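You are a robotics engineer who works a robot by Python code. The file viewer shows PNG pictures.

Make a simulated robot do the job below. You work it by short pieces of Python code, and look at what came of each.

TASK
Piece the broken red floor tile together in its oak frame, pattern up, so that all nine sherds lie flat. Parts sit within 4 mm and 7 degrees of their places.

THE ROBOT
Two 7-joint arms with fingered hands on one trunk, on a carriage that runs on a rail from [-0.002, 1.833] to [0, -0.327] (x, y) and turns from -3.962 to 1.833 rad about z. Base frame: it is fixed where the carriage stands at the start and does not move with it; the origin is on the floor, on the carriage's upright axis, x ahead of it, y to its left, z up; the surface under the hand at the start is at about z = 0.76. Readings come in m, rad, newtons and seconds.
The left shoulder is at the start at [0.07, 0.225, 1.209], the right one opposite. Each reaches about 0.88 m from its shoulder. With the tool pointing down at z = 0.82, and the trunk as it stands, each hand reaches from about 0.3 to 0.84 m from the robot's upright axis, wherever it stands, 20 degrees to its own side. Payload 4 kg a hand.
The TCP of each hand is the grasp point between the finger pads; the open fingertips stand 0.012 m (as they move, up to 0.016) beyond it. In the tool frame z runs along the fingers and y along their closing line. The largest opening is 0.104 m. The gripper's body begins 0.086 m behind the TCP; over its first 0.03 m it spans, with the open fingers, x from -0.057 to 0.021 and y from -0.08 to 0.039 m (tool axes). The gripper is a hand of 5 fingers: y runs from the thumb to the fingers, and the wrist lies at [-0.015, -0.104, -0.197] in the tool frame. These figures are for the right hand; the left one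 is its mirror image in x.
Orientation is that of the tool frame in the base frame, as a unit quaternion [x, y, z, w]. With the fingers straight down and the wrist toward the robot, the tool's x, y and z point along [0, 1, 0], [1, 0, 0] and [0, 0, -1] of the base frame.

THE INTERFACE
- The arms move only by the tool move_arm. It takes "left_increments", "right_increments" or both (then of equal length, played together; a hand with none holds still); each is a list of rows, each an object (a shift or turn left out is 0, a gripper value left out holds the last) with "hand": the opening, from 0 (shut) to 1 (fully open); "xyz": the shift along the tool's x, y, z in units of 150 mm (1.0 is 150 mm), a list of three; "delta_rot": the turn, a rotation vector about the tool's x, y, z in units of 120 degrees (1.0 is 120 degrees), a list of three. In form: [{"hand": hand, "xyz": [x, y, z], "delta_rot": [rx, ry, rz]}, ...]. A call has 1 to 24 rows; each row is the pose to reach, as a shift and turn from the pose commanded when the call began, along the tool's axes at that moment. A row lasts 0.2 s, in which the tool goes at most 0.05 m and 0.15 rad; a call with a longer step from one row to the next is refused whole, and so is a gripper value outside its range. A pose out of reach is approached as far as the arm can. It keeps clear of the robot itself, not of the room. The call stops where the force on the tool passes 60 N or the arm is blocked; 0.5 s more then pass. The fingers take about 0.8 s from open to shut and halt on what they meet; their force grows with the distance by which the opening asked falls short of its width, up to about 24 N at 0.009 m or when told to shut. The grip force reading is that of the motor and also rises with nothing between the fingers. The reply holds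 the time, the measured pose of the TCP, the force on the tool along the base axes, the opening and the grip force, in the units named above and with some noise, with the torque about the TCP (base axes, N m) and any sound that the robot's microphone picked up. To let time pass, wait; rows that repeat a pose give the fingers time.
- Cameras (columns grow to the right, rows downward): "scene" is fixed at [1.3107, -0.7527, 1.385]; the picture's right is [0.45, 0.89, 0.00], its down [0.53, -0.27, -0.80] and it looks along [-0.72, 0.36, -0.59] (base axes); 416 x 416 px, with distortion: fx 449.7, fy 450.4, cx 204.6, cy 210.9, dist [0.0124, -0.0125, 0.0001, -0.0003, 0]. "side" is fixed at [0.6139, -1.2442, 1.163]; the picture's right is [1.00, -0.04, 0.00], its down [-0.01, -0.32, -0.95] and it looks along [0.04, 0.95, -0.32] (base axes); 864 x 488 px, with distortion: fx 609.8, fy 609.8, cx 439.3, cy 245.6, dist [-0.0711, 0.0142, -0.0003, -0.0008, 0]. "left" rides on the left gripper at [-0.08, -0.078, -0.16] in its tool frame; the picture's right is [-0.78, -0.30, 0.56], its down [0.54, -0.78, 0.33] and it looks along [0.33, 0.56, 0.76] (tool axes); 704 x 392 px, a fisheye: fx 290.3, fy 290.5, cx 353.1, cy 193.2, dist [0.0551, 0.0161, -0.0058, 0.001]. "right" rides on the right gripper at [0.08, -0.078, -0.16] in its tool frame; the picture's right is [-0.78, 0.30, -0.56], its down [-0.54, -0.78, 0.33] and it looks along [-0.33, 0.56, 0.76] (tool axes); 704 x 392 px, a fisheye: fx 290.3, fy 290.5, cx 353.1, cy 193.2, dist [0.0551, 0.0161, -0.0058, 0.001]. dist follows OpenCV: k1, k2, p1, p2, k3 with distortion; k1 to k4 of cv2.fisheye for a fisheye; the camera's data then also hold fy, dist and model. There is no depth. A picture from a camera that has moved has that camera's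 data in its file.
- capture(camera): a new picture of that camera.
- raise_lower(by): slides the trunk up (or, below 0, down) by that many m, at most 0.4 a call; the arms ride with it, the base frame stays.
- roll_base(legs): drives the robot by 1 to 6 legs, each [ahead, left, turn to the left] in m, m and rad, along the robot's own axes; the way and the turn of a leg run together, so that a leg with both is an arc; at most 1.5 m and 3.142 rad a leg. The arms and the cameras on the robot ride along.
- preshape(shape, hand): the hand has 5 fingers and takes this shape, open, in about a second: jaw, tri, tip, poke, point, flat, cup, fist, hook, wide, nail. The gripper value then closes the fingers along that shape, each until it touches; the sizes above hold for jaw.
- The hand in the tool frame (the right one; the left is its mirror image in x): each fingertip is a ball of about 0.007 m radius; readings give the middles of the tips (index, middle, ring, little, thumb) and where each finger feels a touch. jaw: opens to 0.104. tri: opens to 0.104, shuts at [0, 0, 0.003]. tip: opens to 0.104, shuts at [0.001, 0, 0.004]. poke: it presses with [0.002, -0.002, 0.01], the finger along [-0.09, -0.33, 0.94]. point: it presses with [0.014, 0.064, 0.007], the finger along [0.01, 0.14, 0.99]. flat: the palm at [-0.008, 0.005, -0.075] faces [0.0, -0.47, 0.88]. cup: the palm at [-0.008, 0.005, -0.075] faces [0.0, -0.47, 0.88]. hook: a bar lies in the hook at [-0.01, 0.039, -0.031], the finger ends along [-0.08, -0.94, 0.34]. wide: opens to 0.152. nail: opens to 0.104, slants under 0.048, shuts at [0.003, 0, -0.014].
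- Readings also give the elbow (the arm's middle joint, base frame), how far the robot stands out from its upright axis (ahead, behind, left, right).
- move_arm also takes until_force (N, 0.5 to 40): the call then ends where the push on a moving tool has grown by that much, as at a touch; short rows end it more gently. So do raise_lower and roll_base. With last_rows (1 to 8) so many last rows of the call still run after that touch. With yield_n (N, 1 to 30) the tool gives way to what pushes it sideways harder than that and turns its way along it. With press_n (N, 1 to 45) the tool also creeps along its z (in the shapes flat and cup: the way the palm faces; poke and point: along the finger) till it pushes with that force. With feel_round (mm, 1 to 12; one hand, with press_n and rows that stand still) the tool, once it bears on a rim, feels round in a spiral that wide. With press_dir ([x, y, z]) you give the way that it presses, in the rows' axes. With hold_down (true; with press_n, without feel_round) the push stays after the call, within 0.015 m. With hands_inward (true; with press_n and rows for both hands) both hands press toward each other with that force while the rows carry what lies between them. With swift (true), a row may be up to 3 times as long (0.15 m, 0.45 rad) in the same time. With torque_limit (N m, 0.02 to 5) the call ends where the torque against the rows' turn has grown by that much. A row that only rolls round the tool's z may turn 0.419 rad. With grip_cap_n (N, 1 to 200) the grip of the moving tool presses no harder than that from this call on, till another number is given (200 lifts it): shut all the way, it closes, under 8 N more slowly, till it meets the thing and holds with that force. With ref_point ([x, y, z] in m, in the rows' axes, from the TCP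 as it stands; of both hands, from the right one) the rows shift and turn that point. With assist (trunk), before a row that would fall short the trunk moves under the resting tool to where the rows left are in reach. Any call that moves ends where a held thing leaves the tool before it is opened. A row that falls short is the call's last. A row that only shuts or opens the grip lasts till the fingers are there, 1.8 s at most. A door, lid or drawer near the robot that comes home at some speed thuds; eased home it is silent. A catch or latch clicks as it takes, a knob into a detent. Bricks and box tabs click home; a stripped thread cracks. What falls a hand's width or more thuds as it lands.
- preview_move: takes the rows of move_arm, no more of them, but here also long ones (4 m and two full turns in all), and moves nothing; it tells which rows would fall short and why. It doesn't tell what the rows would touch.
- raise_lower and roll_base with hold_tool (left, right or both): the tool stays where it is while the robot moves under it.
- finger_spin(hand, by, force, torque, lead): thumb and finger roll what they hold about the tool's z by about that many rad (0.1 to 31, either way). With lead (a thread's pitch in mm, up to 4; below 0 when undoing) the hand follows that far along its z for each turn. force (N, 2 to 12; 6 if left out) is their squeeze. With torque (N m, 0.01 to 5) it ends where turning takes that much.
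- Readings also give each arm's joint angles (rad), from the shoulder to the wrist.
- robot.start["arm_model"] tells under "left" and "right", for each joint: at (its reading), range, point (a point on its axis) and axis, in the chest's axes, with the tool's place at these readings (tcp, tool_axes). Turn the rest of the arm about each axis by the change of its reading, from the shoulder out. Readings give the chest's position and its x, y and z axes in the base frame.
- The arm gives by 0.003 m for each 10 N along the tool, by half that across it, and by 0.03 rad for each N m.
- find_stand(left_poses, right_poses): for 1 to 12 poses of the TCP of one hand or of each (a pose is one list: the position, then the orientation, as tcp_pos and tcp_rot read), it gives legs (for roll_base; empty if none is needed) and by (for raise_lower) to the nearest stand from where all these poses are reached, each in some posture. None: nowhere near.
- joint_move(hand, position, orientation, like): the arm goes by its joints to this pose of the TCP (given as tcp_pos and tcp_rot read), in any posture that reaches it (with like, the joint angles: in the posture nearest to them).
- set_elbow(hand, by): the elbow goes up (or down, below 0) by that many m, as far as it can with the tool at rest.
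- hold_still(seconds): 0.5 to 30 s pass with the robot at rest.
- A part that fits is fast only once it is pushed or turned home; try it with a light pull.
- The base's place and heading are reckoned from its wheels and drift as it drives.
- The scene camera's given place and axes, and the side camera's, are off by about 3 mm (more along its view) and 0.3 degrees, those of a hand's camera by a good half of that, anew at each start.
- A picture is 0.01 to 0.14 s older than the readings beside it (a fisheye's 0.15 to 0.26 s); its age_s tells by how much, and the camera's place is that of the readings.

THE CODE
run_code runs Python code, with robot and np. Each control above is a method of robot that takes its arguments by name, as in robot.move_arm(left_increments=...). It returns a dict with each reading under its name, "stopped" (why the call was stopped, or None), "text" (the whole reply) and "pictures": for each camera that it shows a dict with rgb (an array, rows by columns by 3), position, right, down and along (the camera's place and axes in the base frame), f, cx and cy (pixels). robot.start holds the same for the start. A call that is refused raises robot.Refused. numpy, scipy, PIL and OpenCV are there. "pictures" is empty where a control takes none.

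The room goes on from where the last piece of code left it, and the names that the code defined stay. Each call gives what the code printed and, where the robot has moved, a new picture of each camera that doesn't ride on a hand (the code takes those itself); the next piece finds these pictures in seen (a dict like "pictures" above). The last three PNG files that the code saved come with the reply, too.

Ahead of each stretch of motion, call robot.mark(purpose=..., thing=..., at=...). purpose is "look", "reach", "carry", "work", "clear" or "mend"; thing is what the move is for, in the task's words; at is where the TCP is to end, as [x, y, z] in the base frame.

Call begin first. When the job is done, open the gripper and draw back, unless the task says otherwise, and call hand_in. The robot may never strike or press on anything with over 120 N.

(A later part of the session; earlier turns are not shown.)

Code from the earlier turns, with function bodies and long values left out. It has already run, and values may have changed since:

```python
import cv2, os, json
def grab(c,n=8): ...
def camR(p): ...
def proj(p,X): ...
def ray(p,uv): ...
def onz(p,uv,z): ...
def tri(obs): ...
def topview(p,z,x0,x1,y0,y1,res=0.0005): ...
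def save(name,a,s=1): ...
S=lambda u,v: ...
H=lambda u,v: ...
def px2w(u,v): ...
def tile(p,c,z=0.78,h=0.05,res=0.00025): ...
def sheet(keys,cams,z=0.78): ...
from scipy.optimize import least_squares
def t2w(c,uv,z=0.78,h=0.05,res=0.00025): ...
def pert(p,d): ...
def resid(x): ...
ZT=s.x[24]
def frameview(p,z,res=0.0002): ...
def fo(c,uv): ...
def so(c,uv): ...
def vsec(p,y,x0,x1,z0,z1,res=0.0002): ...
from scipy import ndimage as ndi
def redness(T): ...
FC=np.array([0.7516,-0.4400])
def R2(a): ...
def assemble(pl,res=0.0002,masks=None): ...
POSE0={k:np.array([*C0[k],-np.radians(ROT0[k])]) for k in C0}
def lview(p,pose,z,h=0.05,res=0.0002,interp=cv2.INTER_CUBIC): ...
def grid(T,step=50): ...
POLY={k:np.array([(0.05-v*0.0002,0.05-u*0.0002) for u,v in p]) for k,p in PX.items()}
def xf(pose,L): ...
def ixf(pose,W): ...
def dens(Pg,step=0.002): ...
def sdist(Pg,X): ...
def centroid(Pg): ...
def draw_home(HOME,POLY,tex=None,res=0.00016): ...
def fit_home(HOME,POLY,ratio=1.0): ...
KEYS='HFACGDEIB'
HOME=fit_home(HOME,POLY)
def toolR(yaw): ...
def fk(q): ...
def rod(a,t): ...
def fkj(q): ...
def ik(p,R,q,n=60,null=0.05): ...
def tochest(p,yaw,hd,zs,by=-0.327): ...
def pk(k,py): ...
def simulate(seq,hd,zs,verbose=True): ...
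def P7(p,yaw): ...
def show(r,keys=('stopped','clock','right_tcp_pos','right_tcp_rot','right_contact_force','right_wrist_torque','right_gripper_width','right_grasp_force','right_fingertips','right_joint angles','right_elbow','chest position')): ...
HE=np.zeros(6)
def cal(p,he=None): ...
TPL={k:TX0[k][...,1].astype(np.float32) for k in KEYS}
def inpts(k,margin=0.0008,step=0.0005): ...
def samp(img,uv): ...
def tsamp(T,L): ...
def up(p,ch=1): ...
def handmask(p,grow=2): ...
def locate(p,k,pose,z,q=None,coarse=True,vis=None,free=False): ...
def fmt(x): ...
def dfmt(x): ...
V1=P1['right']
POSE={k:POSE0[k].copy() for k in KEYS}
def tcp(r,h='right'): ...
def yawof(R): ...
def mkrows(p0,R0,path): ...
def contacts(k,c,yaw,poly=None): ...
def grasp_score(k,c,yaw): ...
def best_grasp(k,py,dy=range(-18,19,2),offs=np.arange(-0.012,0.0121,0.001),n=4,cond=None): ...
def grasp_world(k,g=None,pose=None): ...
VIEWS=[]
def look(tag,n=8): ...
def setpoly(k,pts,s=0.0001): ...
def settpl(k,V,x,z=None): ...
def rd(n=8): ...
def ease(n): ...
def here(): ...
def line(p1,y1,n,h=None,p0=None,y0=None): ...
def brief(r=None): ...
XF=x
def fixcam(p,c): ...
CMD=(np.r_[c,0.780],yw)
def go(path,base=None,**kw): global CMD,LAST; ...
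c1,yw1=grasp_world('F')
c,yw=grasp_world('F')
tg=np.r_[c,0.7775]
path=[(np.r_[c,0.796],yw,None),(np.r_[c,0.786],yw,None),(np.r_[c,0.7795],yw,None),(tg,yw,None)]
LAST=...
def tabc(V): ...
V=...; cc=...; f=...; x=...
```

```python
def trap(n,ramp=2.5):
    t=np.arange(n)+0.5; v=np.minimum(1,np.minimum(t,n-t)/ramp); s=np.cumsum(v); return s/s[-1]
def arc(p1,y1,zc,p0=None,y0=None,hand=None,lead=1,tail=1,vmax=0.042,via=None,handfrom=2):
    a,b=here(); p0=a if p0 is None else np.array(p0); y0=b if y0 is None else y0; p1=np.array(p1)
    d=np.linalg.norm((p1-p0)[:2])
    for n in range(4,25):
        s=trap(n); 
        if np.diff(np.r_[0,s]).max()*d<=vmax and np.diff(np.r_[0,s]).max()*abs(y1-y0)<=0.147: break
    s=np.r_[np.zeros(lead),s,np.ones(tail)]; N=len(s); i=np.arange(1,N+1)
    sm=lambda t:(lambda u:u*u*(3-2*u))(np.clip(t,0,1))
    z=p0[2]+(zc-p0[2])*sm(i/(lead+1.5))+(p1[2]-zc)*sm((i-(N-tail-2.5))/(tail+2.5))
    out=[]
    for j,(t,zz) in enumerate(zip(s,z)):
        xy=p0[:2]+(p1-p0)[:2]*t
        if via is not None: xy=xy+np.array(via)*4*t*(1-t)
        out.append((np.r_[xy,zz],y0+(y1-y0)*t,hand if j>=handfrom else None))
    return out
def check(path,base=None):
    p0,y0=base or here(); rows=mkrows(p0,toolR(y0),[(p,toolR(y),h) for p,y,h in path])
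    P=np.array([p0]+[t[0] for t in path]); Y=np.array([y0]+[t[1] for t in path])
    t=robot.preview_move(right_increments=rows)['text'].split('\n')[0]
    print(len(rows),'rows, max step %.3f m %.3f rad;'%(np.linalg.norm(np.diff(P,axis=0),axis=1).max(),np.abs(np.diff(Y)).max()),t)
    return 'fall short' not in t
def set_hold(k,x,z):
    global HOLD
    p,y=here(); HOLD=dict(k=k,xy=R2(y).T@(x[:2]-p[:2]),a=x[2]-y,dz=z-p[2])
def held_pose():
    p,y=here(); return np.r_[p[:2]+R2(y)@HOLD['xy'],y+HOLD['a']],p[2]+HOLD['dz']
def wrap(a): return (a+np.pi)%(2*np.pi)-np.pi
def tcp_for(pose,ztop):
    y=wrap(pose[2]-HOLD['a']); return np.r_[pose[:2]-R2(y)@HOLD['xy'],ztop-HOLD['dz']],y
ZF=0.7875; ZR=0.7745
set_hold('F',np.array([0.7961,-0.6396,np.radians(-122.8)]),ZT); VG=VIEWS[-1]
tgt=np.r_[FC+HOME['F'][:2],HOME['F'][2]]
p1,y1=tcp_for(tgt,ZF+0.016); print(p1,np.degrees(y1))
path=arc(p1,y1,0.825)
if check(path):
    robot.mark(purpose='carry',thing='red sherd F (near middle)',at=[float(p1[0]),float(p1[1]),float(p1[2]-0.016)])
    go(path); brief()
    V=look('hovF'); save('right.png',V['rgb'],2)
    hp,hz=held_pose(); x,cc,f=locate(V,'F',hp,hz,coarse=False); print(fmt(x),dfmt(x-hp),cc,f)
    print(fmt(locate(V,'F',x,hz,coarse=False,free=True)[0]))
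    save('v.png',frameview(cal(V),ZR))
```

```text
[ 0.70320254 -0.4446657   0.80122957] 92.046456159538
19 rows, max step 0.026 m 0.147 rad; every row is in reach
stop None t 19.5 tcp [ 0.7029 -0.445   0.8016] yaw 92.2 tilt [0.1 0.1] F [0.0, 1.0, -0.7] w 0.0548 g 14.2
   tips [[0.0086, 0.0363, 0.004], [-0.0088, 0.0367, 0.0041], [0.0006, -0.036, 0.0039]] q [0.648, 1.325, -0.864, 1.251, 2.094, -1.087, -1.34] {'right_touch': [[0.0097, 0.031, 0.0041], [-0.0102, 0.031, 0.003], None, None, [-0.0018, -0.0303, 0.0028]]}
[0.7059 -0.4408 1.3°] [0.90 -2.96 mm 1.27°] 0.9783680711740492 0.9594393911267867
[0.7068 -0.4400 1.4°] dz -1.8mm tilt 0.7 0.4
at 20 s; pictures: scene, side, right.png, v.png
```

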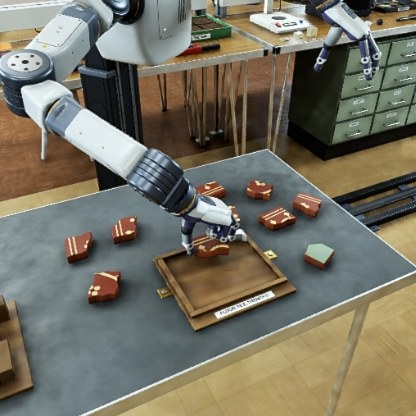

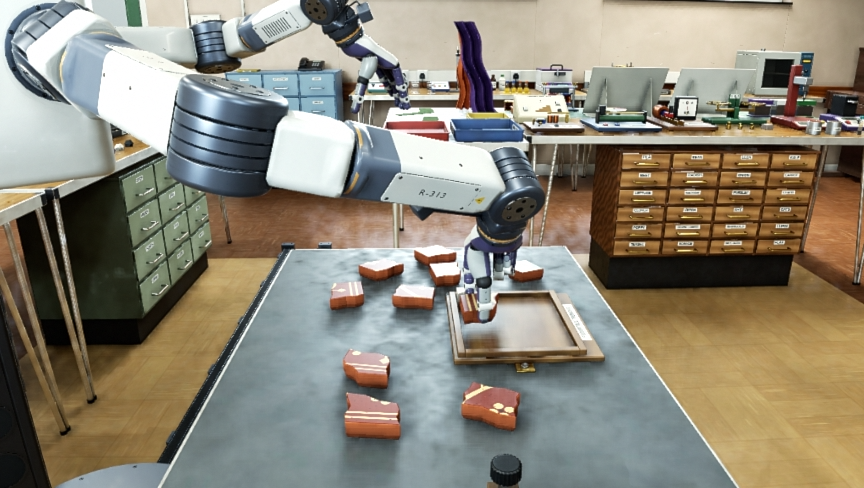

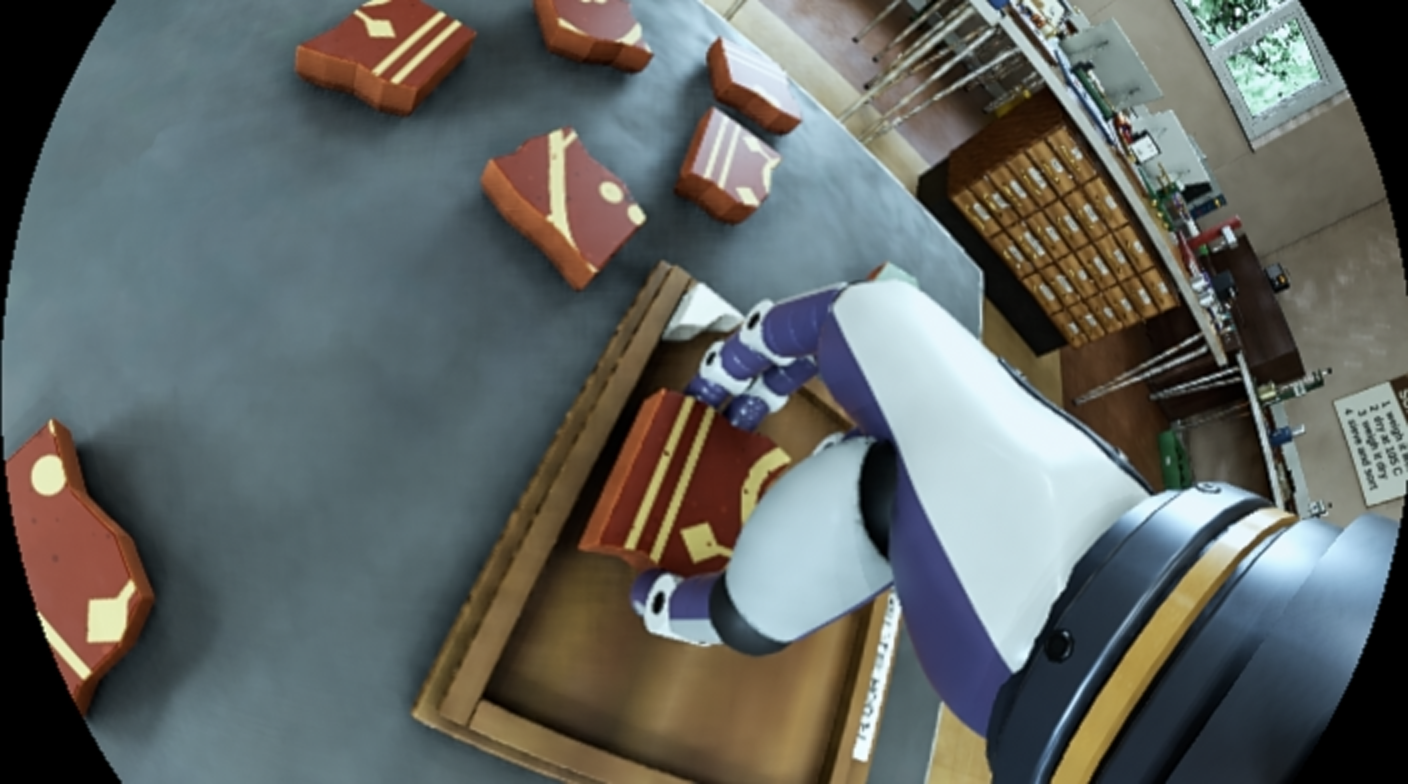

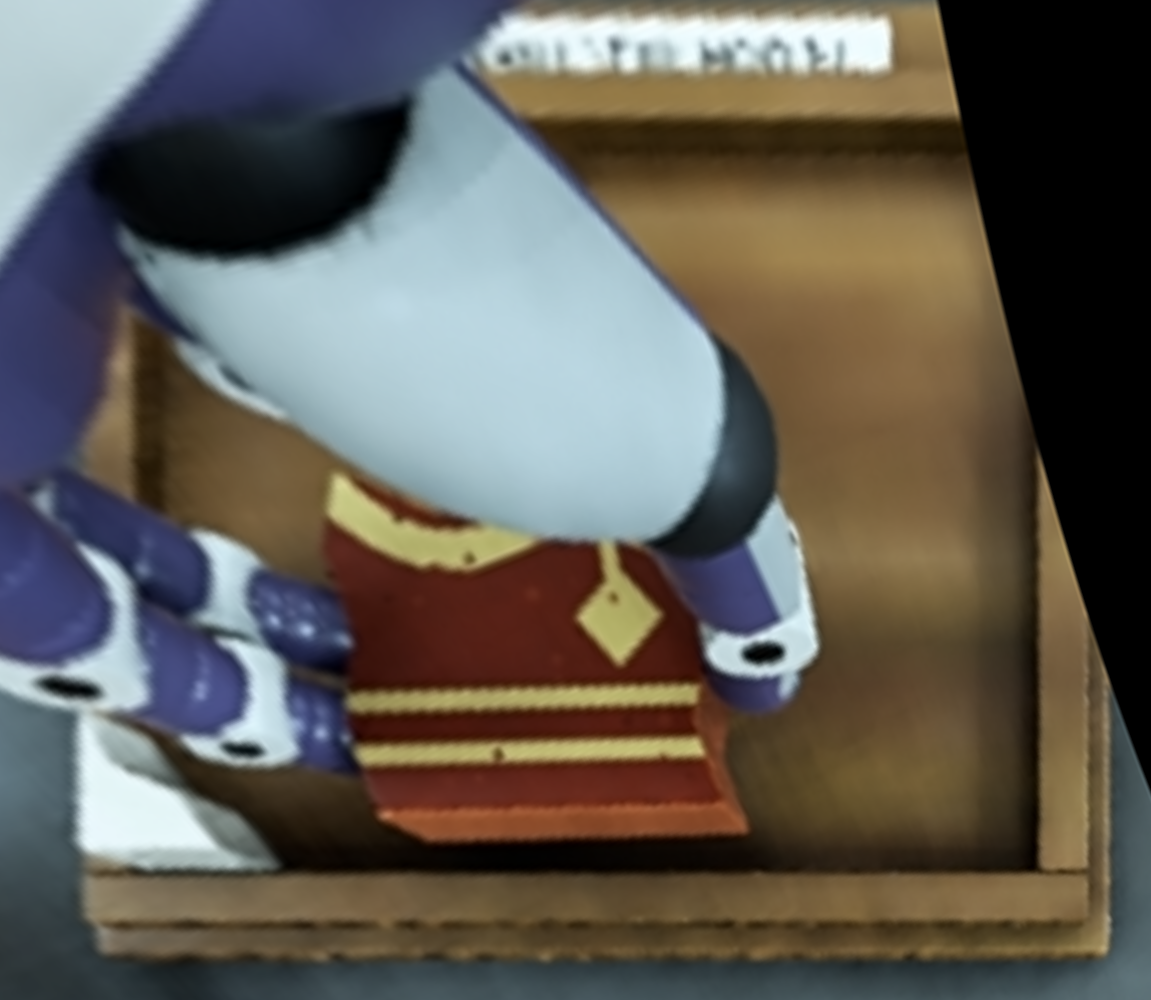

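```python
a=VG['rgb'][170:320,270:420]; b=V['rgb'][170:320,270:420]
save('v.png',np.hstack([a,b,np.stack([a[...,1],b[...,1],b[...,1]],-1)]),4)
for W_ in (VG,V):
    print(W_['position'],W_['along'])
p,R=tcp(LAST); print(R.T@(V['position']-p), camR(V)@R)
SC=fixcam(grab('scene',6),'scene'); SD=fixcam(grab('side',6),'side')
save('v2.png',SD['rgb'][270:350,440:560],8)
save('v3.png',SC['rgb'][210:290,160:280],8)
```

```text
[ 0.7663 -0.5255  0.9376] [ 0.3056 -0.5739 -0.7597]
[ 0.6269 -0.5272  0.9615] [ 0.313   0.569  -0.7604]
[ 0.07874154 -0.07893979 -0.16021588] [[-0.77727051  0.29611328 -0.55512835]
 [-0.53390976 -0.77721428  0.33298397]
 [-0.3328527   0.55520706  0.76220351]]
at 20 s; pictures: v.png, v2.png, v3.png
```

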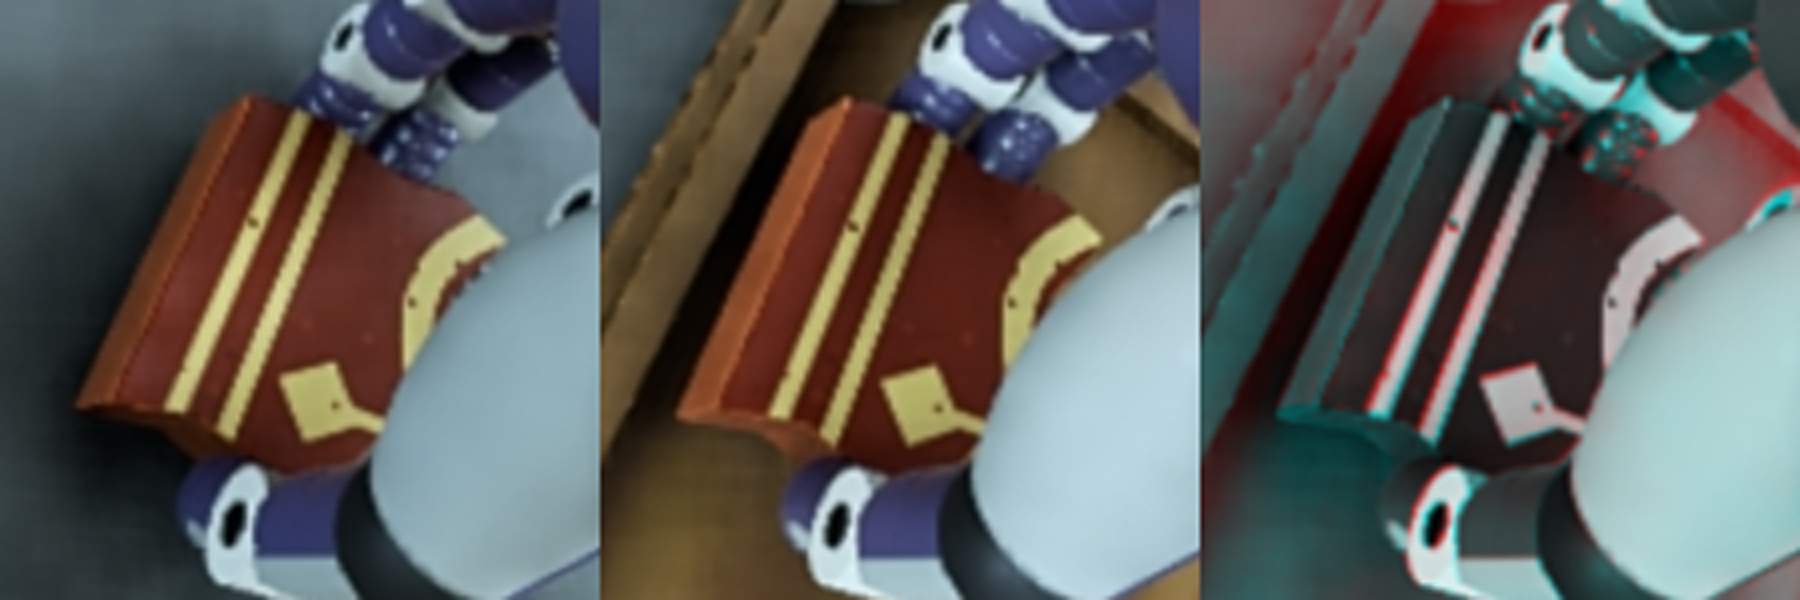

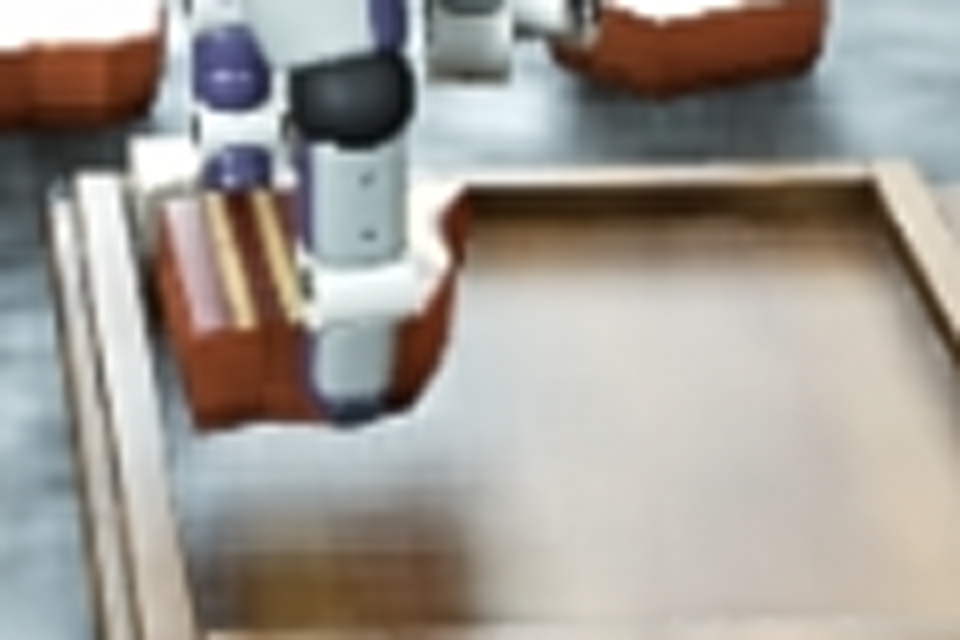

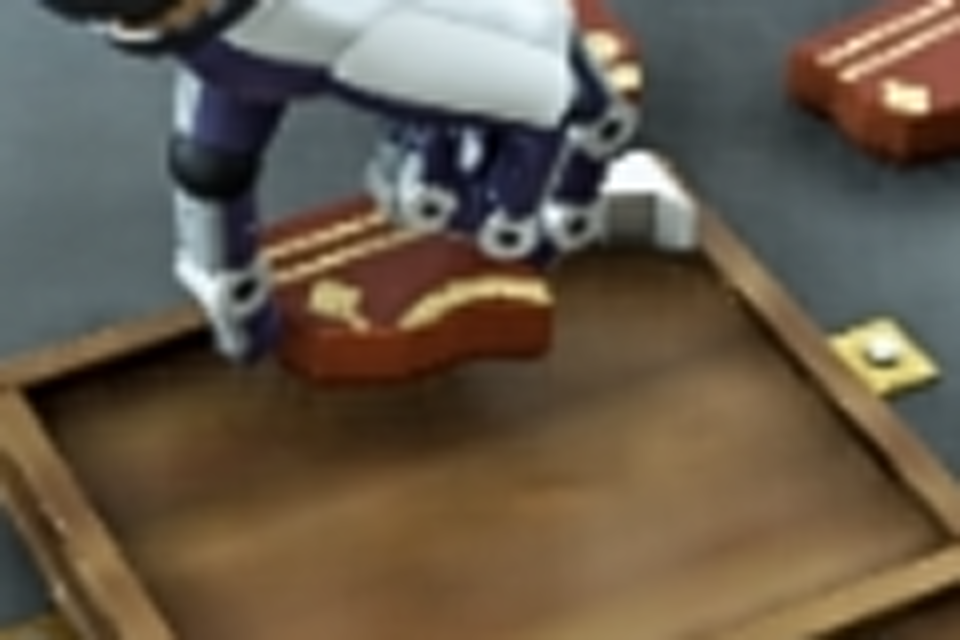

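```python
import warnings; warnings.filterwarnings('ignore')
FH=np.array([0.0751,0.09035])
ZP={k:ZT for k in KEYS}          # top height of each still sherd
WP={k:POSE0[k].copy() for k in KEYS if k!='F'}   # world poses of still sherds
def rim_pts(outer=False):
    o=[]; h=FH+(0.0103 if outer else 0)
    for ax in (0,1):
        for s in (1,-1):
            for t in np.arange(-FH[1-ax]+0.008,FH[1-ax]-0.007,0.006):
                P=np.zeros(2);P[ax]=s*h[ax];P[1-ax]=t;n=np.zeros(2);n[ax]=s
                if not outer and P[0]<-0.035 and P[1]>0.05: continue
                o.append((P+FC,n*(-1 if outer else 1),(ax,s)))
    return o
def rim_obs(V,q,rng=0.004):
    out=[]; g=up(V,1); r_=up(V,0); b_=up(V,2); d=np.arange(-rng-0.002,rng+0.0041,0.0001)
    for P,n,side in rim_pts():
        t=np.array([-n[1],n[0]]); X=P+d[:,None,None]*n+np.arange(-0.003,0.0031,0.0005)[None,:,None]*t
        uv=proj(q,np.concatenate([X,np.full(X.shape[:2]+(1,),ZR)],-1)).reshape(-1,2)
        if uv.min()<2 or uv[:,0].max()>V['rgb'].shape[1]-3 or uv[:,1].max()>V['rgb'].shape[0]-3: continue
        G,R_,B_=[samp(im,uv*3+1).reshape(X.shape[:2]).mean(1) for im in (g,r_,b_)]
        gr=ndi.gaussian_filter1d(G,3,order=1); w=np.abs(d)<=rng; j=np.flatnonzero(w)[np.argmax(gr[w])]
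        a=slice(j+12,j+35); b=slice(max(j-20,0),j-9)
        wood=lambda s:np.all((R_[s]>B_[s]*1.25)&(G[s]>R_[s]*0.6)&(G[s]<R_[s]*0.93))
        if gr[j]>0.9 and wood(a) and np.all(R_[b]>B_[b]-3) and G[a].mean()>G[b].mean()*1.3 and abs(d[j])<rng-0.0002:
            out.append((P,n,proj(q,np.r_[P+d[j]*n,ZR]),side))
    return out
def pnp(V,keys=None,verbose=True,rim=True,skip=''):
    q0=cal(V); q=q0; cs=np.array([[.018,.022],[.018,-.022],[-.018,-.022],[-.018,.022]])
    for it in range(2):
        obs=[]
        for k in (keys if keys is not None else WP):
            if k in skip: continue
            uv=proj(q,np.r_[WP[k][:2],ZP[k]])
            if not(0<uv[0]<704 and 0<uv[1]<392): continue
            try: x,cc,f=locate(V,k,WP[k],ZP[k],q=q,coarse=False)
            except Exception: continue
            if cc>0.93 and f>0.45 and np.hypot(*(x-WP[k])[:2])<0.007: obs.append((k,proj(q,np.c_[xf(x,cs),np.full(4,ZP[k])]),f))
        ro=rim_obs(V,q,0.004 if it==0 else 0.0015) if rim else []
        def r(d):
            qq=pert(q0,d); o=[d[:3]/0.002,d[3:]/0.003]
            for k,uv,f in obs: o.append((proj(qq,np.c_[xf(WP[k],cs),np.full(4,ZP[k])])-uv).ravel()/0.6*f)
            if ro:
                X=onz(qq,np.array([t[2] for t in ro]),ZR)[:,:2]
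                o.append(((X-np.array([t[0] for t in ro]))*np.array([t[1] for t in ro])).sum(1)/0.0004)
            return np.concatenate(o)
        s=least_squares(r,np.zeros(6),loss='soft_l1',x_scale=0.001); q=pert(q0,s.x)
    if verbose:
        print('pnp d',np.round(s.x[:3]*1e3,1),np.round(np.degrees(s.x[3:]),2),'pieces',{k:round(float(np.abs(proj(q,np.c_[xf(WP[k],cs),np.full(4,ZP[k])])-uv).mean()),2) for k,uv,f in obs},end=' ')
        if ro:
            e=s.fun[-len(ro):]*0.4; sd=[t[3] for t in ro]
            print('rim',{u:(sd.count(u),round(float(np.median([a for a,b in zip(e,sd) if b==u])),2)) for u in set(sd)})
        else: print()
    V['q']={k:v for k,v in q.items() if k!='q'}; return V['q']
q=pnp(V)
def multi(k,pose,z,views,prior=None):
    """6-dof fit of a sherd's top in several (picture,camera) pairs"""
    L=inpts(k); x=np.r_[pose,z,0,0]; D=[]
    W=lambda x,L:np.c_[xf(x[:3],L),x[3]+L@x[4:6]]
    for p,qq,w,bl in views:
        a=p['rgb']; red=ndi.binary_erosion((a[...,0]-a[...,2]>15)&(a[...,0]>a[...,1]*0.97),iterations=1); uv=proj(qq,W(x,L)); ok=samp(red.astype(np.float32),uv)>0.9
        t=tsamp(cv2.GaussianBlur(TPL[k],(0,0),bl) if bl else TPL[k],L[ok]); D.append((p,qq,w,L[ok],np.c_[t,np.ones(len(t)),L[ok]]))
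    sc=np.array([1e-3,1e-3,0.03,1e-3,0.03,0.03]); x0=x.copy()
    def r(d):
        x=x0+(d-1)*sc; o=[]
        for p,qq,w,Lk,A in D:
            v=samp(up(p),proj(qq,W(x,Lk))*3+1); o.append(w*(v-A@np.linalg.lstsq(A,v,rcond=None)[0]))
        return np.concatenate(o)
    s=least_squares(r,np.ones(6),loss='soft_l1',f_scale=15,diff_step=0.03); return x0+(s.x-1)*sc
def rel(x): return '[%.1f %.1f mm %.1f°]'%((x[0]-FC[0])*1e3,(x[1]-FC[1])*1e3,np.degrees(wrap(x[2])))+(' z %.1f tilt %.1f %.1f'%((x[3]-ZF)*1e3,np.degrees(x[4]),np.degrees(x[5])) if len(x)>3 else '')
x,cc,f=locate(V,'F',np.r_[FC+HOME['F'][:2],0],hz,q=q,coarse=0.004); print(rel(x),hz-ZF,cc)
print('hand only',rel(multi('F',x,hz,[(V,q,1,0)])))
print('hand+scene',rel(multi('F',x,hz,[(V,q,1,0),(SC,SC,1,4)])))
HOME=fit_home(HOME,POLY); print({k:dfmt(v) for k,v in HOME.items()})
```

```text
pnp d [2.6 2.9 1.5] [-0.22  0.53  0.08] pieces {'H': 1.41, 'C': 0.5, 'E': 0.72} rim {(0, 1): (13, 0.09), (1, 1): (5, -0.01), (0, -1): (23, 0.21), (1, -1): (9, 0.11)}
[-44.4 1.9 mm 1.5°] 0.016370433054645916 0.9780090555769452
hand only [-43.7 2.6 mm 1.6°] z 14.7 tilt 0.4 0.3
hand+scene [-44.9 1.2 mm 1.3°] z 17.2 tilt -1.2 -0.4
g 0.0015039290653456974 rms 0.45503830564506953
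{'H': '[-45.58 57.74 mm 0.49°]', 'F': '[-46.20 2.53 mm -2.13°]', 'A': '[-47.15 -59.38 mm 0.28°]', 'C': '[0.03 57.49 mm -0.95°]', 'G': '[-2.30 -2.80 mm 0.52°]', 'D': '[1.23 -61.01 mm -2.25°]', 'E': '[49.55 57.52 mm -0.07°]', 'I': '[45.29 0.56 mm 0.68°]', 'B': '[52.08 -59.31 mm -0.01°]'}
at 20 s; pictures: none, as the robot has not moved
```

```python
def stripes(k):
    T=TPL[k]; sg=1 if k in 'EIB' else -1; res=[]
    for u in range(200,341,10):
        col=T[:,u-5:u+6].mean(1); xs=0.05-np.arange(500)*0.0002; ed=(POLY[k][:,0]*sg).max()
        o=[]
        for dd in (0.009,0.018):
            m=np.abs(xs*sg-(ed-dd))<0.0042; w=np.clip(col-col[m].min()-0.3*np.ptp(col[m]),0,None)*m; o.append((w*xs).sum()/w.sum())
        res.append((0.05-u*0.0002,*o))
    res=np.array(res); 
    if k=='H': res=res[3:]
    a,b=np.polyfit(res[:,0],res[:,1:].mean(1),1)
    return a,b,np.diff(res[:,1:]).mean()
for k in 'ABCDE': settpl(k,V1,POSE[k])
for k in 'HFAEIB':
    a,b,d=stripes(k); print(k,'angle %.2f mid %.2f sep %.2f edge %.2f'%(np.degrees(a),b*1e3,d*1e3,(np.abs(POLY[k][:,0]-b)[np.argmax(POLY[k][:,0]*np.sign(b))])*1e3))
def nudge(cur,tgt,dz,n=3,fr=None,**kw):
    p,y=here(); da=wrap(tgt[2]-cur[2]); off=-R2(y)@HOLD['xy']
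    dxy=tgt[:2]-cur[:2]+(R2(da)-np.eye(2))@off
    ts=np.arange(1,n+1)/n; fr=fr or min(n,2); tl=np.clip(np.arange(1,n+1)/fr,0,1)
    return go([(p+np.r_[dxy*b,dz*a],y+da*b,None) for a,b in zip(ts,tl)],**kw)
def measure(k,tag,guess,z,show=True):
    global V,q,SC
    V=look(tag); q=pnp(V); SC=fixcam(grab('scene',6),'scene')
    zz=q['position'][2]-HOLD['cz']
    x,cc,f=locate(V,k,guess,zz,q=q,coarse=0.004); print('rigid',rel(np.r_[x,zz,0,0]),round(cc,3),round(f,2),'(expected z %.1f)'%((z-ZF)*1e3))
    a=multi(k,x,zz,[(V,q,1,0)]); print('hand only',rel(a))
    b=multi(k,x,zz,[(V,q,1,0),(SC,SC,1,4)]); print('hand+scene',rel(b))
    return x,zz,a,b
HOLD['cz']=0.1585
TG=dict(F=np.r_[FC+[-0.0475,0.003],0])
nudge(np.r_[FC+[-0.0444,0.0019],np.radians(1.5)],TG['F'],-0.007); brief()
x,zz,a,b=measure('F','lowF',TG['F'],ZF+0.009)
save('v.png',frameview(q,ZR))
```

```text
H angle 0.53 mid -14.87 sep 8.97 edge 13.13
F angle -0.17 mid -13.20 sep 8.95 edge 13.60
A angle 0.44 mid -13.21 sep 9.03 edge 13.39
E angle -0.35 mid 10.02 sep -8.97 edge 13.98
I angle 1.49 mid 14.51 sep -9.02 edge 14.09
B angle -0.25 mid 7.08 sep -8.92 edge 14.52
stop None t 20.6 tcp [ 0.6983 -0.442   0.7931] yaw 90.6 tilt [0. 0.] F [-0.1, -0.3, -0.6] w 0.0548 g 14.2
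   tips [[0.0086, 0.0363, 0.004], [-0.0088, 0.0367, 0.0041], [0.0006, -0.036, 0.0039]] q [0.621, 1.332, -0.869, 1.276, 2.1, -1.042, -1.319] {'right_touch': [[0.009, 0.031, 0.0039], [-0.01, 0.0308, 0.0045], None, None, [-0.0007, -0.0308, 0.0031]]}
pnp d [ 3.1  1.5 -0.5] [-0.18  0.35  0.16] pieces {'H': 1.49, 'C': 0.3, 'E': 0.55} rim {(0, 1): (13, 0.06), (0, -1): (13, 0.23), (1, -1): (5, 0.16)}
rigid [-49.2 3.7 mm 0.1°] z 7.7 tilt 0.0 0.0 0.977 0.96 (expected z 9.0)
hand only [-48.3 4.6 mm 0.2°] z 5.7 tilt 0.5 0.4
hand+scene [-49.7 3.2 mm -0.1°] z 8.5 tilt -1.4 -0.4
at 21 s; pictures: scene, side, v.png
```

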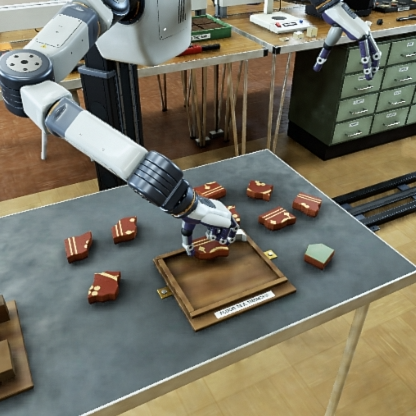

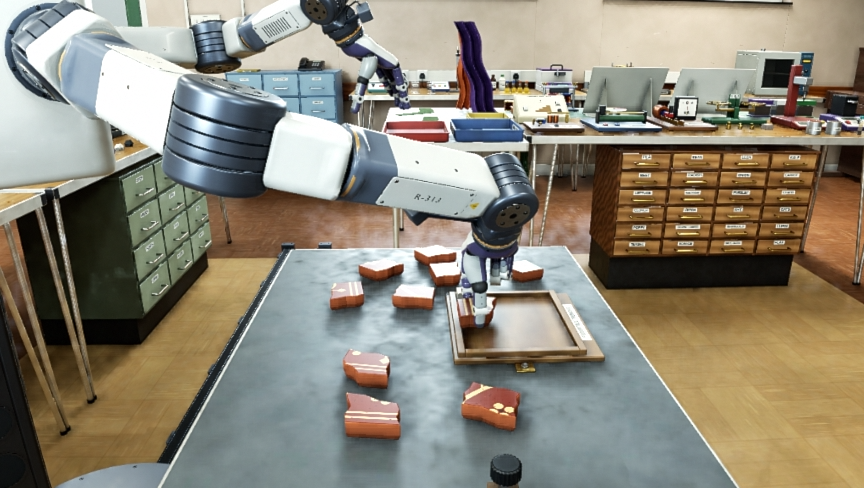

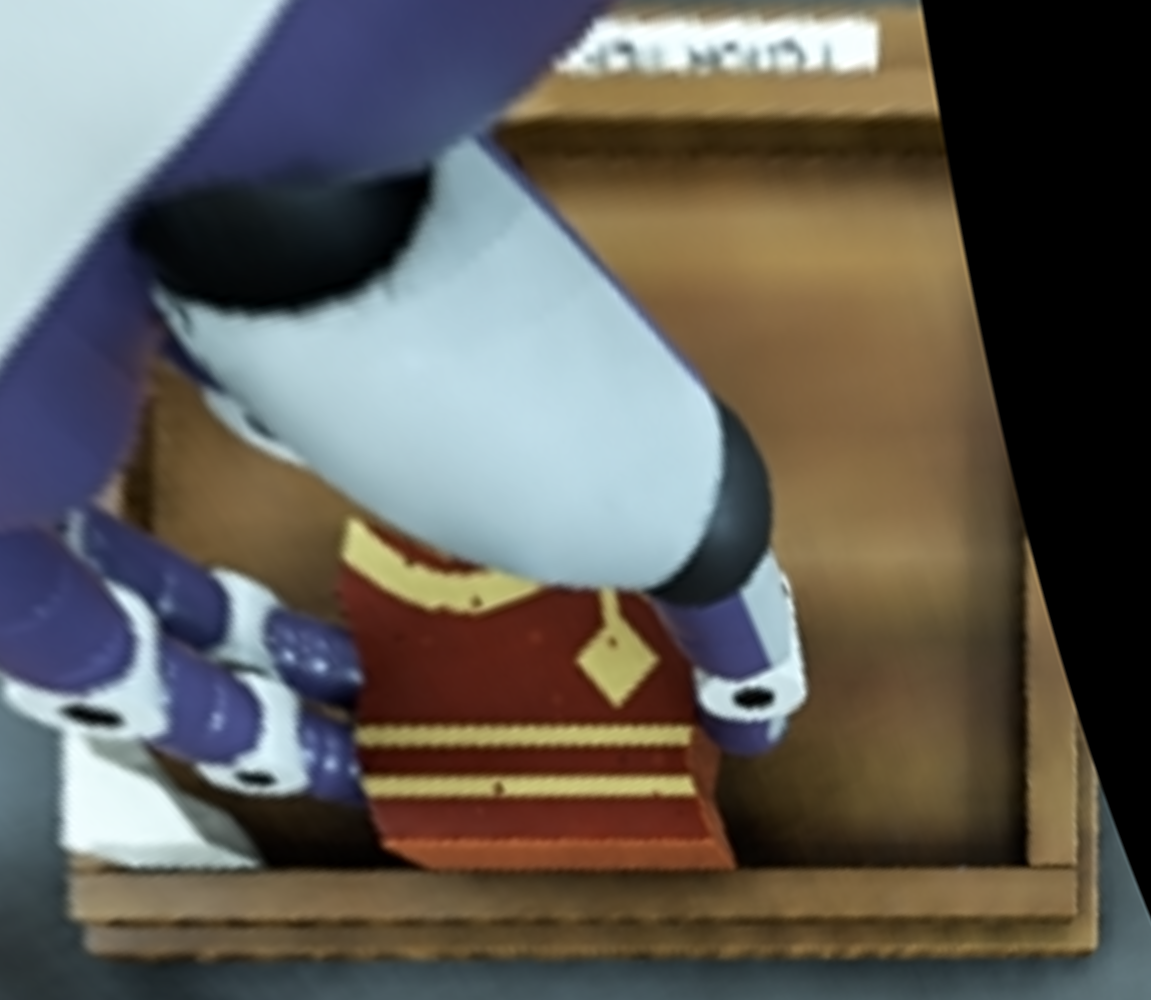

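```python
LAST=robot.hold_still(seconds=0.5); brief()
x,zz,a,b=measure('F','lowF2',TG['F'],ZF+0.009)
print(V['position'],VIEWS[-2]['position'])
```

```text
stop None t 21.1 tcp [ 0.6983 -0.4419  0.7932] yaw 90.6 tilt [-0.   0.1] F [0.7, -0.2, -2.1] w 0.0548 g 14.2
   tips [[0.0086, 0.0363, 0.004], [-0.0088, 0.0367, 0.0041], [0.0006, -0.036, 0.0039]] q [0.621, 1.332, -0.869, 1.276, 2.1, -1.042, -1.319] {'right_touch': [[0.0091, 0.0309, 0.0043], [-0.0106, 0.0311, 0.0039], None, None, [-0.0009, -0.0311, 0.0026]]}
pnp d [ 2.9  1.1 -1.6] [-0.1   0.31  0.15] pieces {'H': 1.54, 'C': 0.28, 'E': 0.53} rim {(0, 1): (13, 0.09), (0, -1): (13, 0.19), (1, -1): (5, 0.14)}
rigid [-49.5 3.7 mm -0.4°] z 6.7 tilt 0.0 0.0 0.975 0.96 (expected z 9.0)
hand only [-48.5 4.5 mm -0.2°] z 4.7 tilt 0.7 0.6
hand+scene [-50.2 3.0 mm -0.5°] z 8.3 tilt -1.2 -0.2
[ 0.6195 -0.522   0.9543] [ 0.6195 -0.522   0.9542]
at 21 s; pictures: scene, side
```

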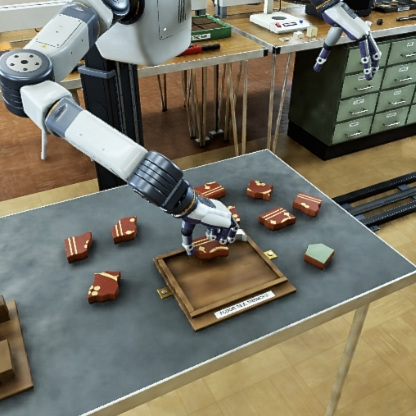

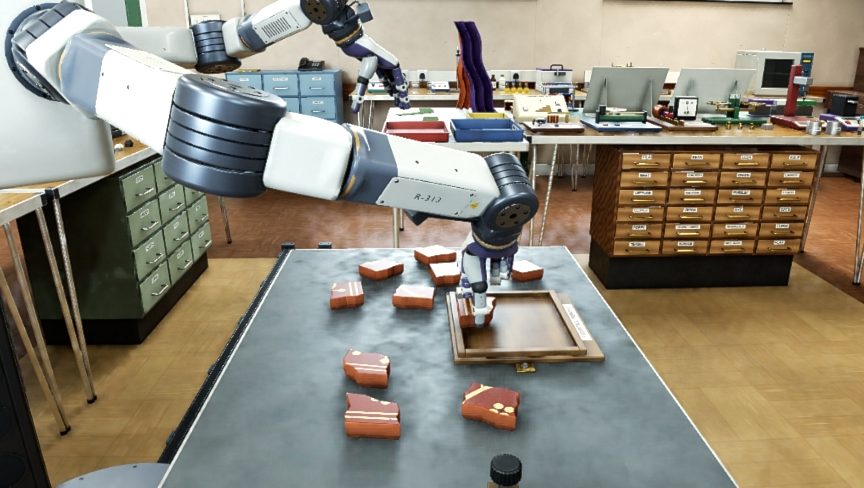

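```python
def inhand(k,V):
    q=cal(V); hp,hz=held_pose(); zz=q['position'][2]-HOLD['cz']
    x,cc,f=locate(V,k,hp,zz,q=q,coarse=0.004); uv=proj(q,np.c_[xf(x,np.array([[0,0.02],[0,-0.02]])),[zz,zz]]); return np.round(uv.ravel(),2)
for W_ in VIEWS[-3:]: print(W_['tag'],inhand('F',W_))
p,y=here(); d=np.array([0.0015,-0.0005])
path=[(p+np.r_[d,-0.002],y,None),(p+np.r_[d,-0.005],y,None),(p+np.r_[d,-0.008],y,None),(p+np.r_[d,-0.010],y,None),(p+np.r_[d,-0.0115],y,None)]
go(path,until_force=3); brief()
x,zz,a,b=measure('F','downF',TG['F'],ZF)
x,cc,f=locate(V,'F',x,ZF,q=q,coarse=False); print('at floor height',rel(x),cc)
save('v.png',frameview(q,ZR)); print(inhand('F',V))
```

```text
hovF [362.49 216.62 344.38 266.81]
lowF [362.49 216.6  344.43 266.82]
lowF2 [362.41 216.59 344.01 266.61]
stop stopped in row 4 (right hand): the force on the tool changed by as much as was asked; the commanded pose now lies on the row's line, as far along as the tool got t 22.4 tcp [ 0.7004 -0.444   0.788 ] yaw 90.6 tilt [0. 0.] F [0.5, 0.0, -1.2] w 0.0547 g 14.6
   tips [[0.0086, 0.0363, 0.004], [-0.0088, 0.0367, 0.0041], [0.0006, -0.036, 0.0039]] q [0.62, 1.319, -0.867, 1.257, 2.098, -1.045, -1.33] {'right_touch': [[0.0083, 0.031, 0.0034], [-0.0104, 0.0304, 0.004], None, None, [-0.001, -0.0312, 0.0029]]}
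pnp d [ 0.   0.9 -1.3] [ 0.07 -0.04  0.16] pieces {'C': 0.39, 'E': 0.34} rim {(0, -1): (22, 0.08), (1, -1): (6, 0.09)}
rigid [-46.8 2.8 mm -0.0°] z 3.2 tilt 0.0 0.0 0.981 0.96 (expected z 0.0)
hand only [-46.5 3.1 mm 0.1°] z 2.5 tilt 0.1 0.4
hand+scene [-47.7 2.0 mm -0.2°] z 4.8 tilt -1.4 -0.3
at floor height [-45.4 4.1 mm -0.1°] 0.9743154549743549
[362.61 216.52 344.48 266.79]
at 22 s; pictures: scene, side, v.png
```

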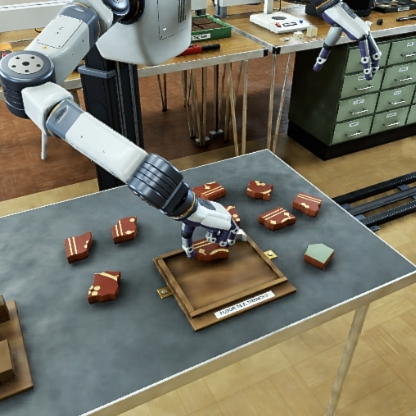

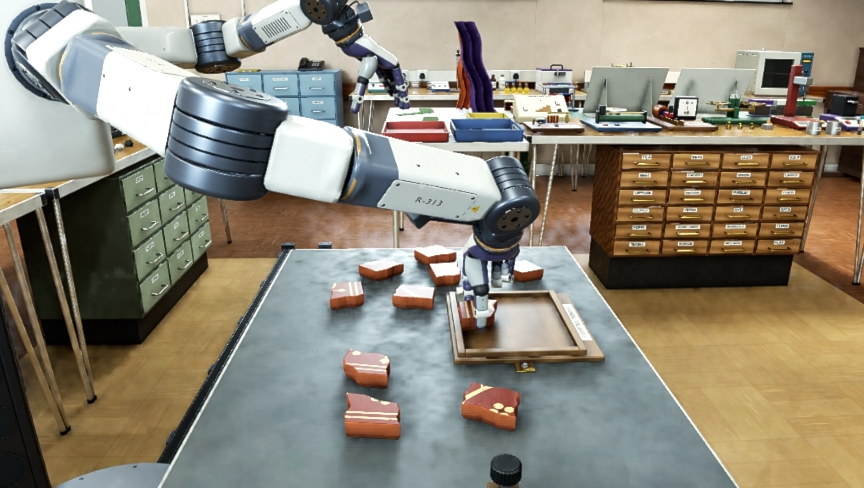

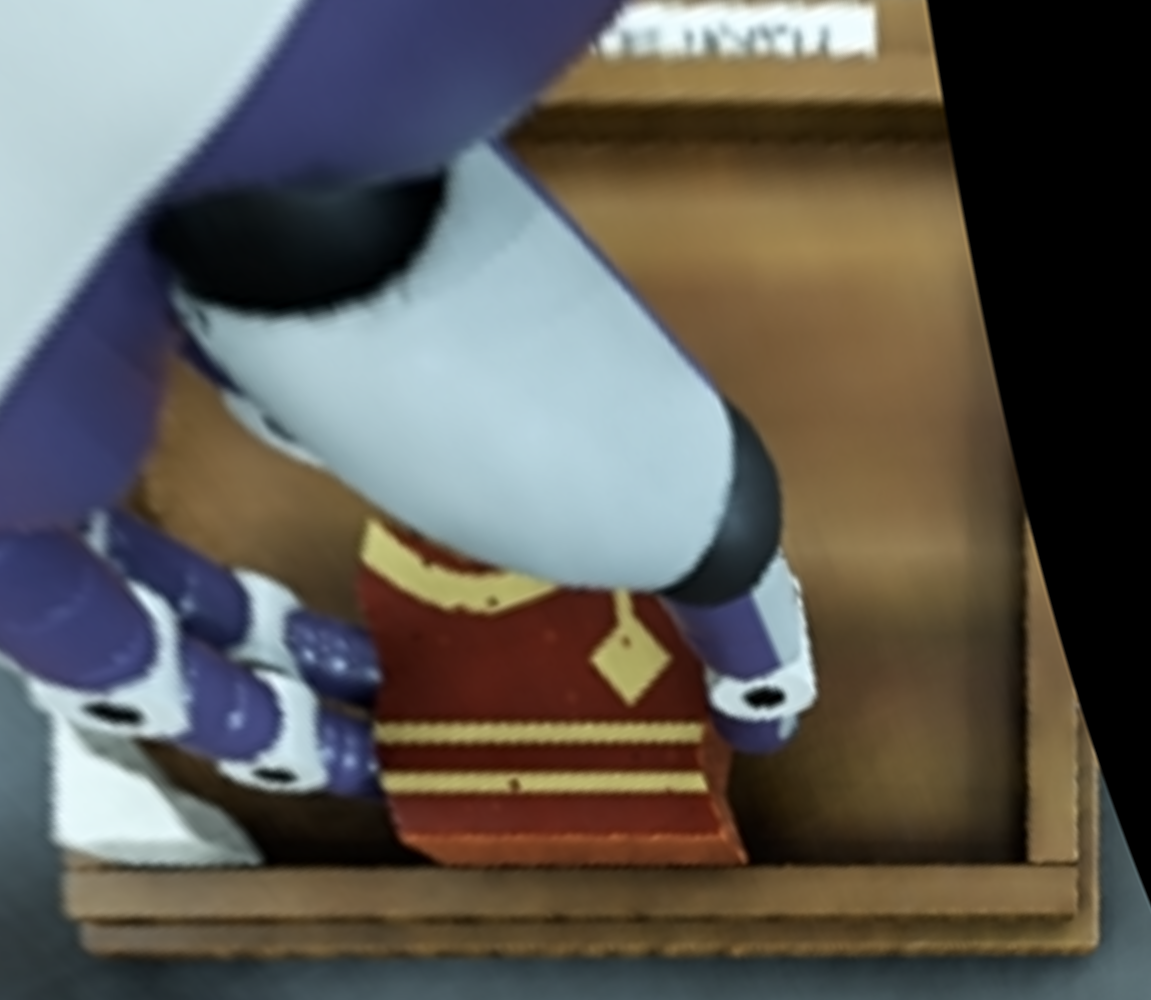

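```python
CS=np.array([[.018,.022],[.018,-.022],[-.018,-.022],[-.018,.022]])
def observe(V,q,rng,keys=None):
    obs=[]
    for k in (keys if keys is not None else WP):
        uv=proj(q,np.r_[WP[k][:2],ZP[k]])
        if not(0<uv[0]<704 and 0<uv[1]<392): continue
        try: x,cc,f=locate(V,k,WP[k],ZP[k],q=q,coarse=False)
        except Exception: continue
        if cc>0.93 and f>0.45 and np.hypot(*(x-WP[k])[:2])<0.007:
            uv=proj(q,np.c_[xf(x,CS),np.full(4,ZP[k])]); obs.append((k,uv,f))
    return obs,rim_obs(V,q,rng)
def pres(qq,obs,ro,WPx,ZPx,dfh=np.zeros(2),dfr=np.zeros(4)):
    o=[np.zeros(0)]
    for k,uv,f in obs: o.append((proj(qq,np.c_[xf(WPx[k],CS),np.full(4,ZPx[k])])-uv).ravel()/0.5*f)
    if ro:
        X=onz(qq,np.array([t[2] for t in ro]),ZR+dfr[3])[:,:2]; X=ixf(np.r_[FC+dfr[:2],dfr[2]],X)+FC
        N=np.array([t[1] for t in ro]); o.append((((X-np.array([t[0] for t in ro]))*N).sum(1)-np.abs(N)@dfh)/0.0005)
    return np.concatenate(o)
def pnp(V,keys=None,verbose=True,ps=0.002,rs=0.003):
    q0=cal(V); q=q0
    for rng in (0.006,0.003,0.0015):
        obs,ro=observe(V,q,rng,keys)
        s=least_squares(lambda d:np.r_[d[:3]/ps,d[3:]/rs,pres(pert(q0,d),obs,ro,WP,ZP)],np.zeros(6),loss='soft_l1',x_scale=0.001); q=pert(q0,s.x)
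    if verbose:
        print(V.get('tag'),'pnp d',np.round(s.x[:3]*1e3,1),np.round(np.degrees(s.x[3:]),2),'pieces',{k:round(float(np.abs(proj(q,np.c_[xf(WP[k],CS),np.full(4,ZP[k])])-uv).mean()),2) for k,uv,f in obs},end=' ')
        e=s.fun[len(s.fun)-len(ro):]*0.5; sd=[t[3] for t in ro]
        print('rim',{u:(sd.count(u),round(float(np.median([a for a,b in zip(e,sd) if b==u])),2)) for u in set(sd)})
    V['obs']=(obs,ro); V['q']={k:v for k,v in q.items() if k not in('q','obs')}; return V['q']
V1['tag']='V1'
BV=[V1]+VIEWS
for W_ in BV: pnp(W_)
```

```text
V1 pnp d [3.  0.4 1.1] [-0.02  0.44  0.13] pieces {'A': 0.05, 'C': 0.29, 'G': 0.41, 'D': 0.12, 'E': 0.16, 'B': 0.09} rim {(0, 1): (15, -0.01), (1, 1): (14, 0.1), (0, -1): (17, 0.3)}
preF pnp d [-2.   0.2 -0.1] [-0.    0.04  0.15] pieces {} rim {(0, 1): (19, 0.0), (1, -1): (12, 0.0)}
atF pnp d [-1.9  2.6 -0. ] [ 0.04  0.03 -0.03] pieces {} rim {(0, 1): (14, 0.01), (1, -1): (10, 0.01)}
preF2 pnp d [-0.4  1.3 -0.6] [0.02 0.05 0.12] pieces {'G': 0.23} rim {(0, 1): (18, 0.0), (1, -1): (17, 0.01)}
atF pnp d [-0.9  3.4 -1.6] [0.01 0.06 0.19] pieces {'G': 0.24} rim {(0, 1): (16, 0.0), (1, -1): (16, 0.07)}
gripF pnp d [-1.1  3.2 -1.7] [0.02 0.06 0.18] pieces {'G': 0.21} rim {(0, 1): (16, -0.02), (1, -1): (16, 0.06)}
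hovF pnp d [2.4 3.4 1.8] [-0.36  0.52  0.11] pieces {'H': 1.04, 'C': 0.35, 'E': 0.56} rim {(0, 1): (13, 0.09), (1, 1): (5, -0.02), (0, -1): (23, 0.39), (1, -1): (9, 0.1)}
lowF pnp d [ 2.8  1.8 -0.2] [-0.29  0.33  0.14] pieces {'H': 1.05, 'C': 0.16, 'E': 0.45} rim {(0, 1): (13, 0.09), (0, -1): (13, 0.36), (1, -1): (5, 0.18)}
lowF2 pnp d [ 2.6  1.5 -1.3] [-0.22  0.29  0.13] pieces {'H': 1.11, 'C': 0.15, 'E': 0.44} rim {(0, 1): (13, 0.11), (0, -1): (13, 0.41), (1, -1): (5, 0.15)}
downF pnp d [ 2.1  0.  -2.4] [0.3 0.5 0.3] pieces {'C': 0.39, 'E': 0.25} rim {(0, 1): (12, 0.1), (0, -1): (22, 0.3), (1, -1): (6, 0.06)}
at 22 s; pictures: none, as the robot has not moved
```

```python
def bundle(BV,keys,apply=True):
    global HE,FH,FC,ZR
    nk=len(keys); nv=len(BV)
    def unpack(x): return x[:6],x[6:8],x[8:12],x[12],x[13:13+3*nk].reshape(nk,3),x[13+3*nk:].reshape(nv,6)
    def r(x):
        he,dfh,dfr,dz,dp,dv=unpack(x); WPx=dict(WP); ZPx={k:v+dz for k,v in ZP.items()}
        for k,d in zip(keys,dp): WPx[k]=WP[k]+d
        o=[he[:3]/0.002,he[3:]/0.003,dfh/0.0005,dfr/[0.0005,0.0005,0.002,0.0004],[dz/0.0004],(dp/[0.0006,0.0006,0.015]).ravel()]
        for W_,d in zip(BV,dv):
            o+= [d[:3]/0.0013,d[3:]/0.002,pres(pert(cal(W_,he),d),*W_['obs'],WPx,ZPx,dfh,dfr)]
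        return np.concatenate(o)
    s=least_squares(r,np.zeros(13+3*nk+6*nv),loss='soft_l1',x_scale=0.001)
    he,dfh,dfr,dz,dp,dv=unpack(s.x)
    print('cost',s.cost,'he',np.round(he[:3]*1e3,1),np.round(np.degrees(he[3:]),2),'dfh',np.round(dfh*1e3,2),'dfr',np.round(dfr*1e3,2),'dz',round(dz*1e3,2))
    print({k:dfmt(d) for k,d in zip(keys,dp)})
    for W_,d in zip(BV,dv): print(W_['tag'],np.round(d[:3]*1e3,1),np.round(np.degrees(d[3:]),2))
    return he,dfh,dfr,dz,dp,dv
res=bundle(BV,list('ABCDEGH'))
```

```text
cost 32.622491696372585 he [-0.5  0.7  0.5] [ 0.02 -0.07  0.04] dfh [0.74 0.58] dfr [-0.18 -0.48  0.06  0.11] dz -0.08
{'A': '[0.01 0.17 mm -0.02°]', 'B': '[0.08 0.02 mm 0.02°]', 'C': '[0.05 -0.35 mm 0.16°]', 'D': '[-0.01 0.03 mm -0.07°]', 'E': '[-0.01 0.15 mm 0.12°]', 'G': '[-0.03 -0.50 mm 0.17°]', 'H': '[0.36 -0.50 mm 0.23°]'}
V1 [0.  0.6 0.6] [ 0.   -0.07  0.01]
preF [-1.2 -1.  -0.1] [-0.03  0.03  0.1 ]
atF [-0.9  1.4 -0. ] [ 0.02  0.02 -0.01]
preF2 [0.1 0.  0.3] [ 0.01 -0.   -0.01]
atF [-0.3  2.1 -0.6] [0.03 0.01 0.03]
gripF [-0.5  1.9 -0.8] [0.03 0.01 0.02]
hovF [0.1 1.9 2.1] [-0.01  0.04 -0.04]
lowF [1.2 0.7 0.3] [-0.02 -0.04 -0.02]
lowF2 [ 0.9  0.6 -0.6] [-0.01 -0.05 -0.03]
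downF [-0.2  0.6 -0.8] [ 0.08  0.17 -0.03]
at 22 s; pictures: none, as the robot has not moved
```

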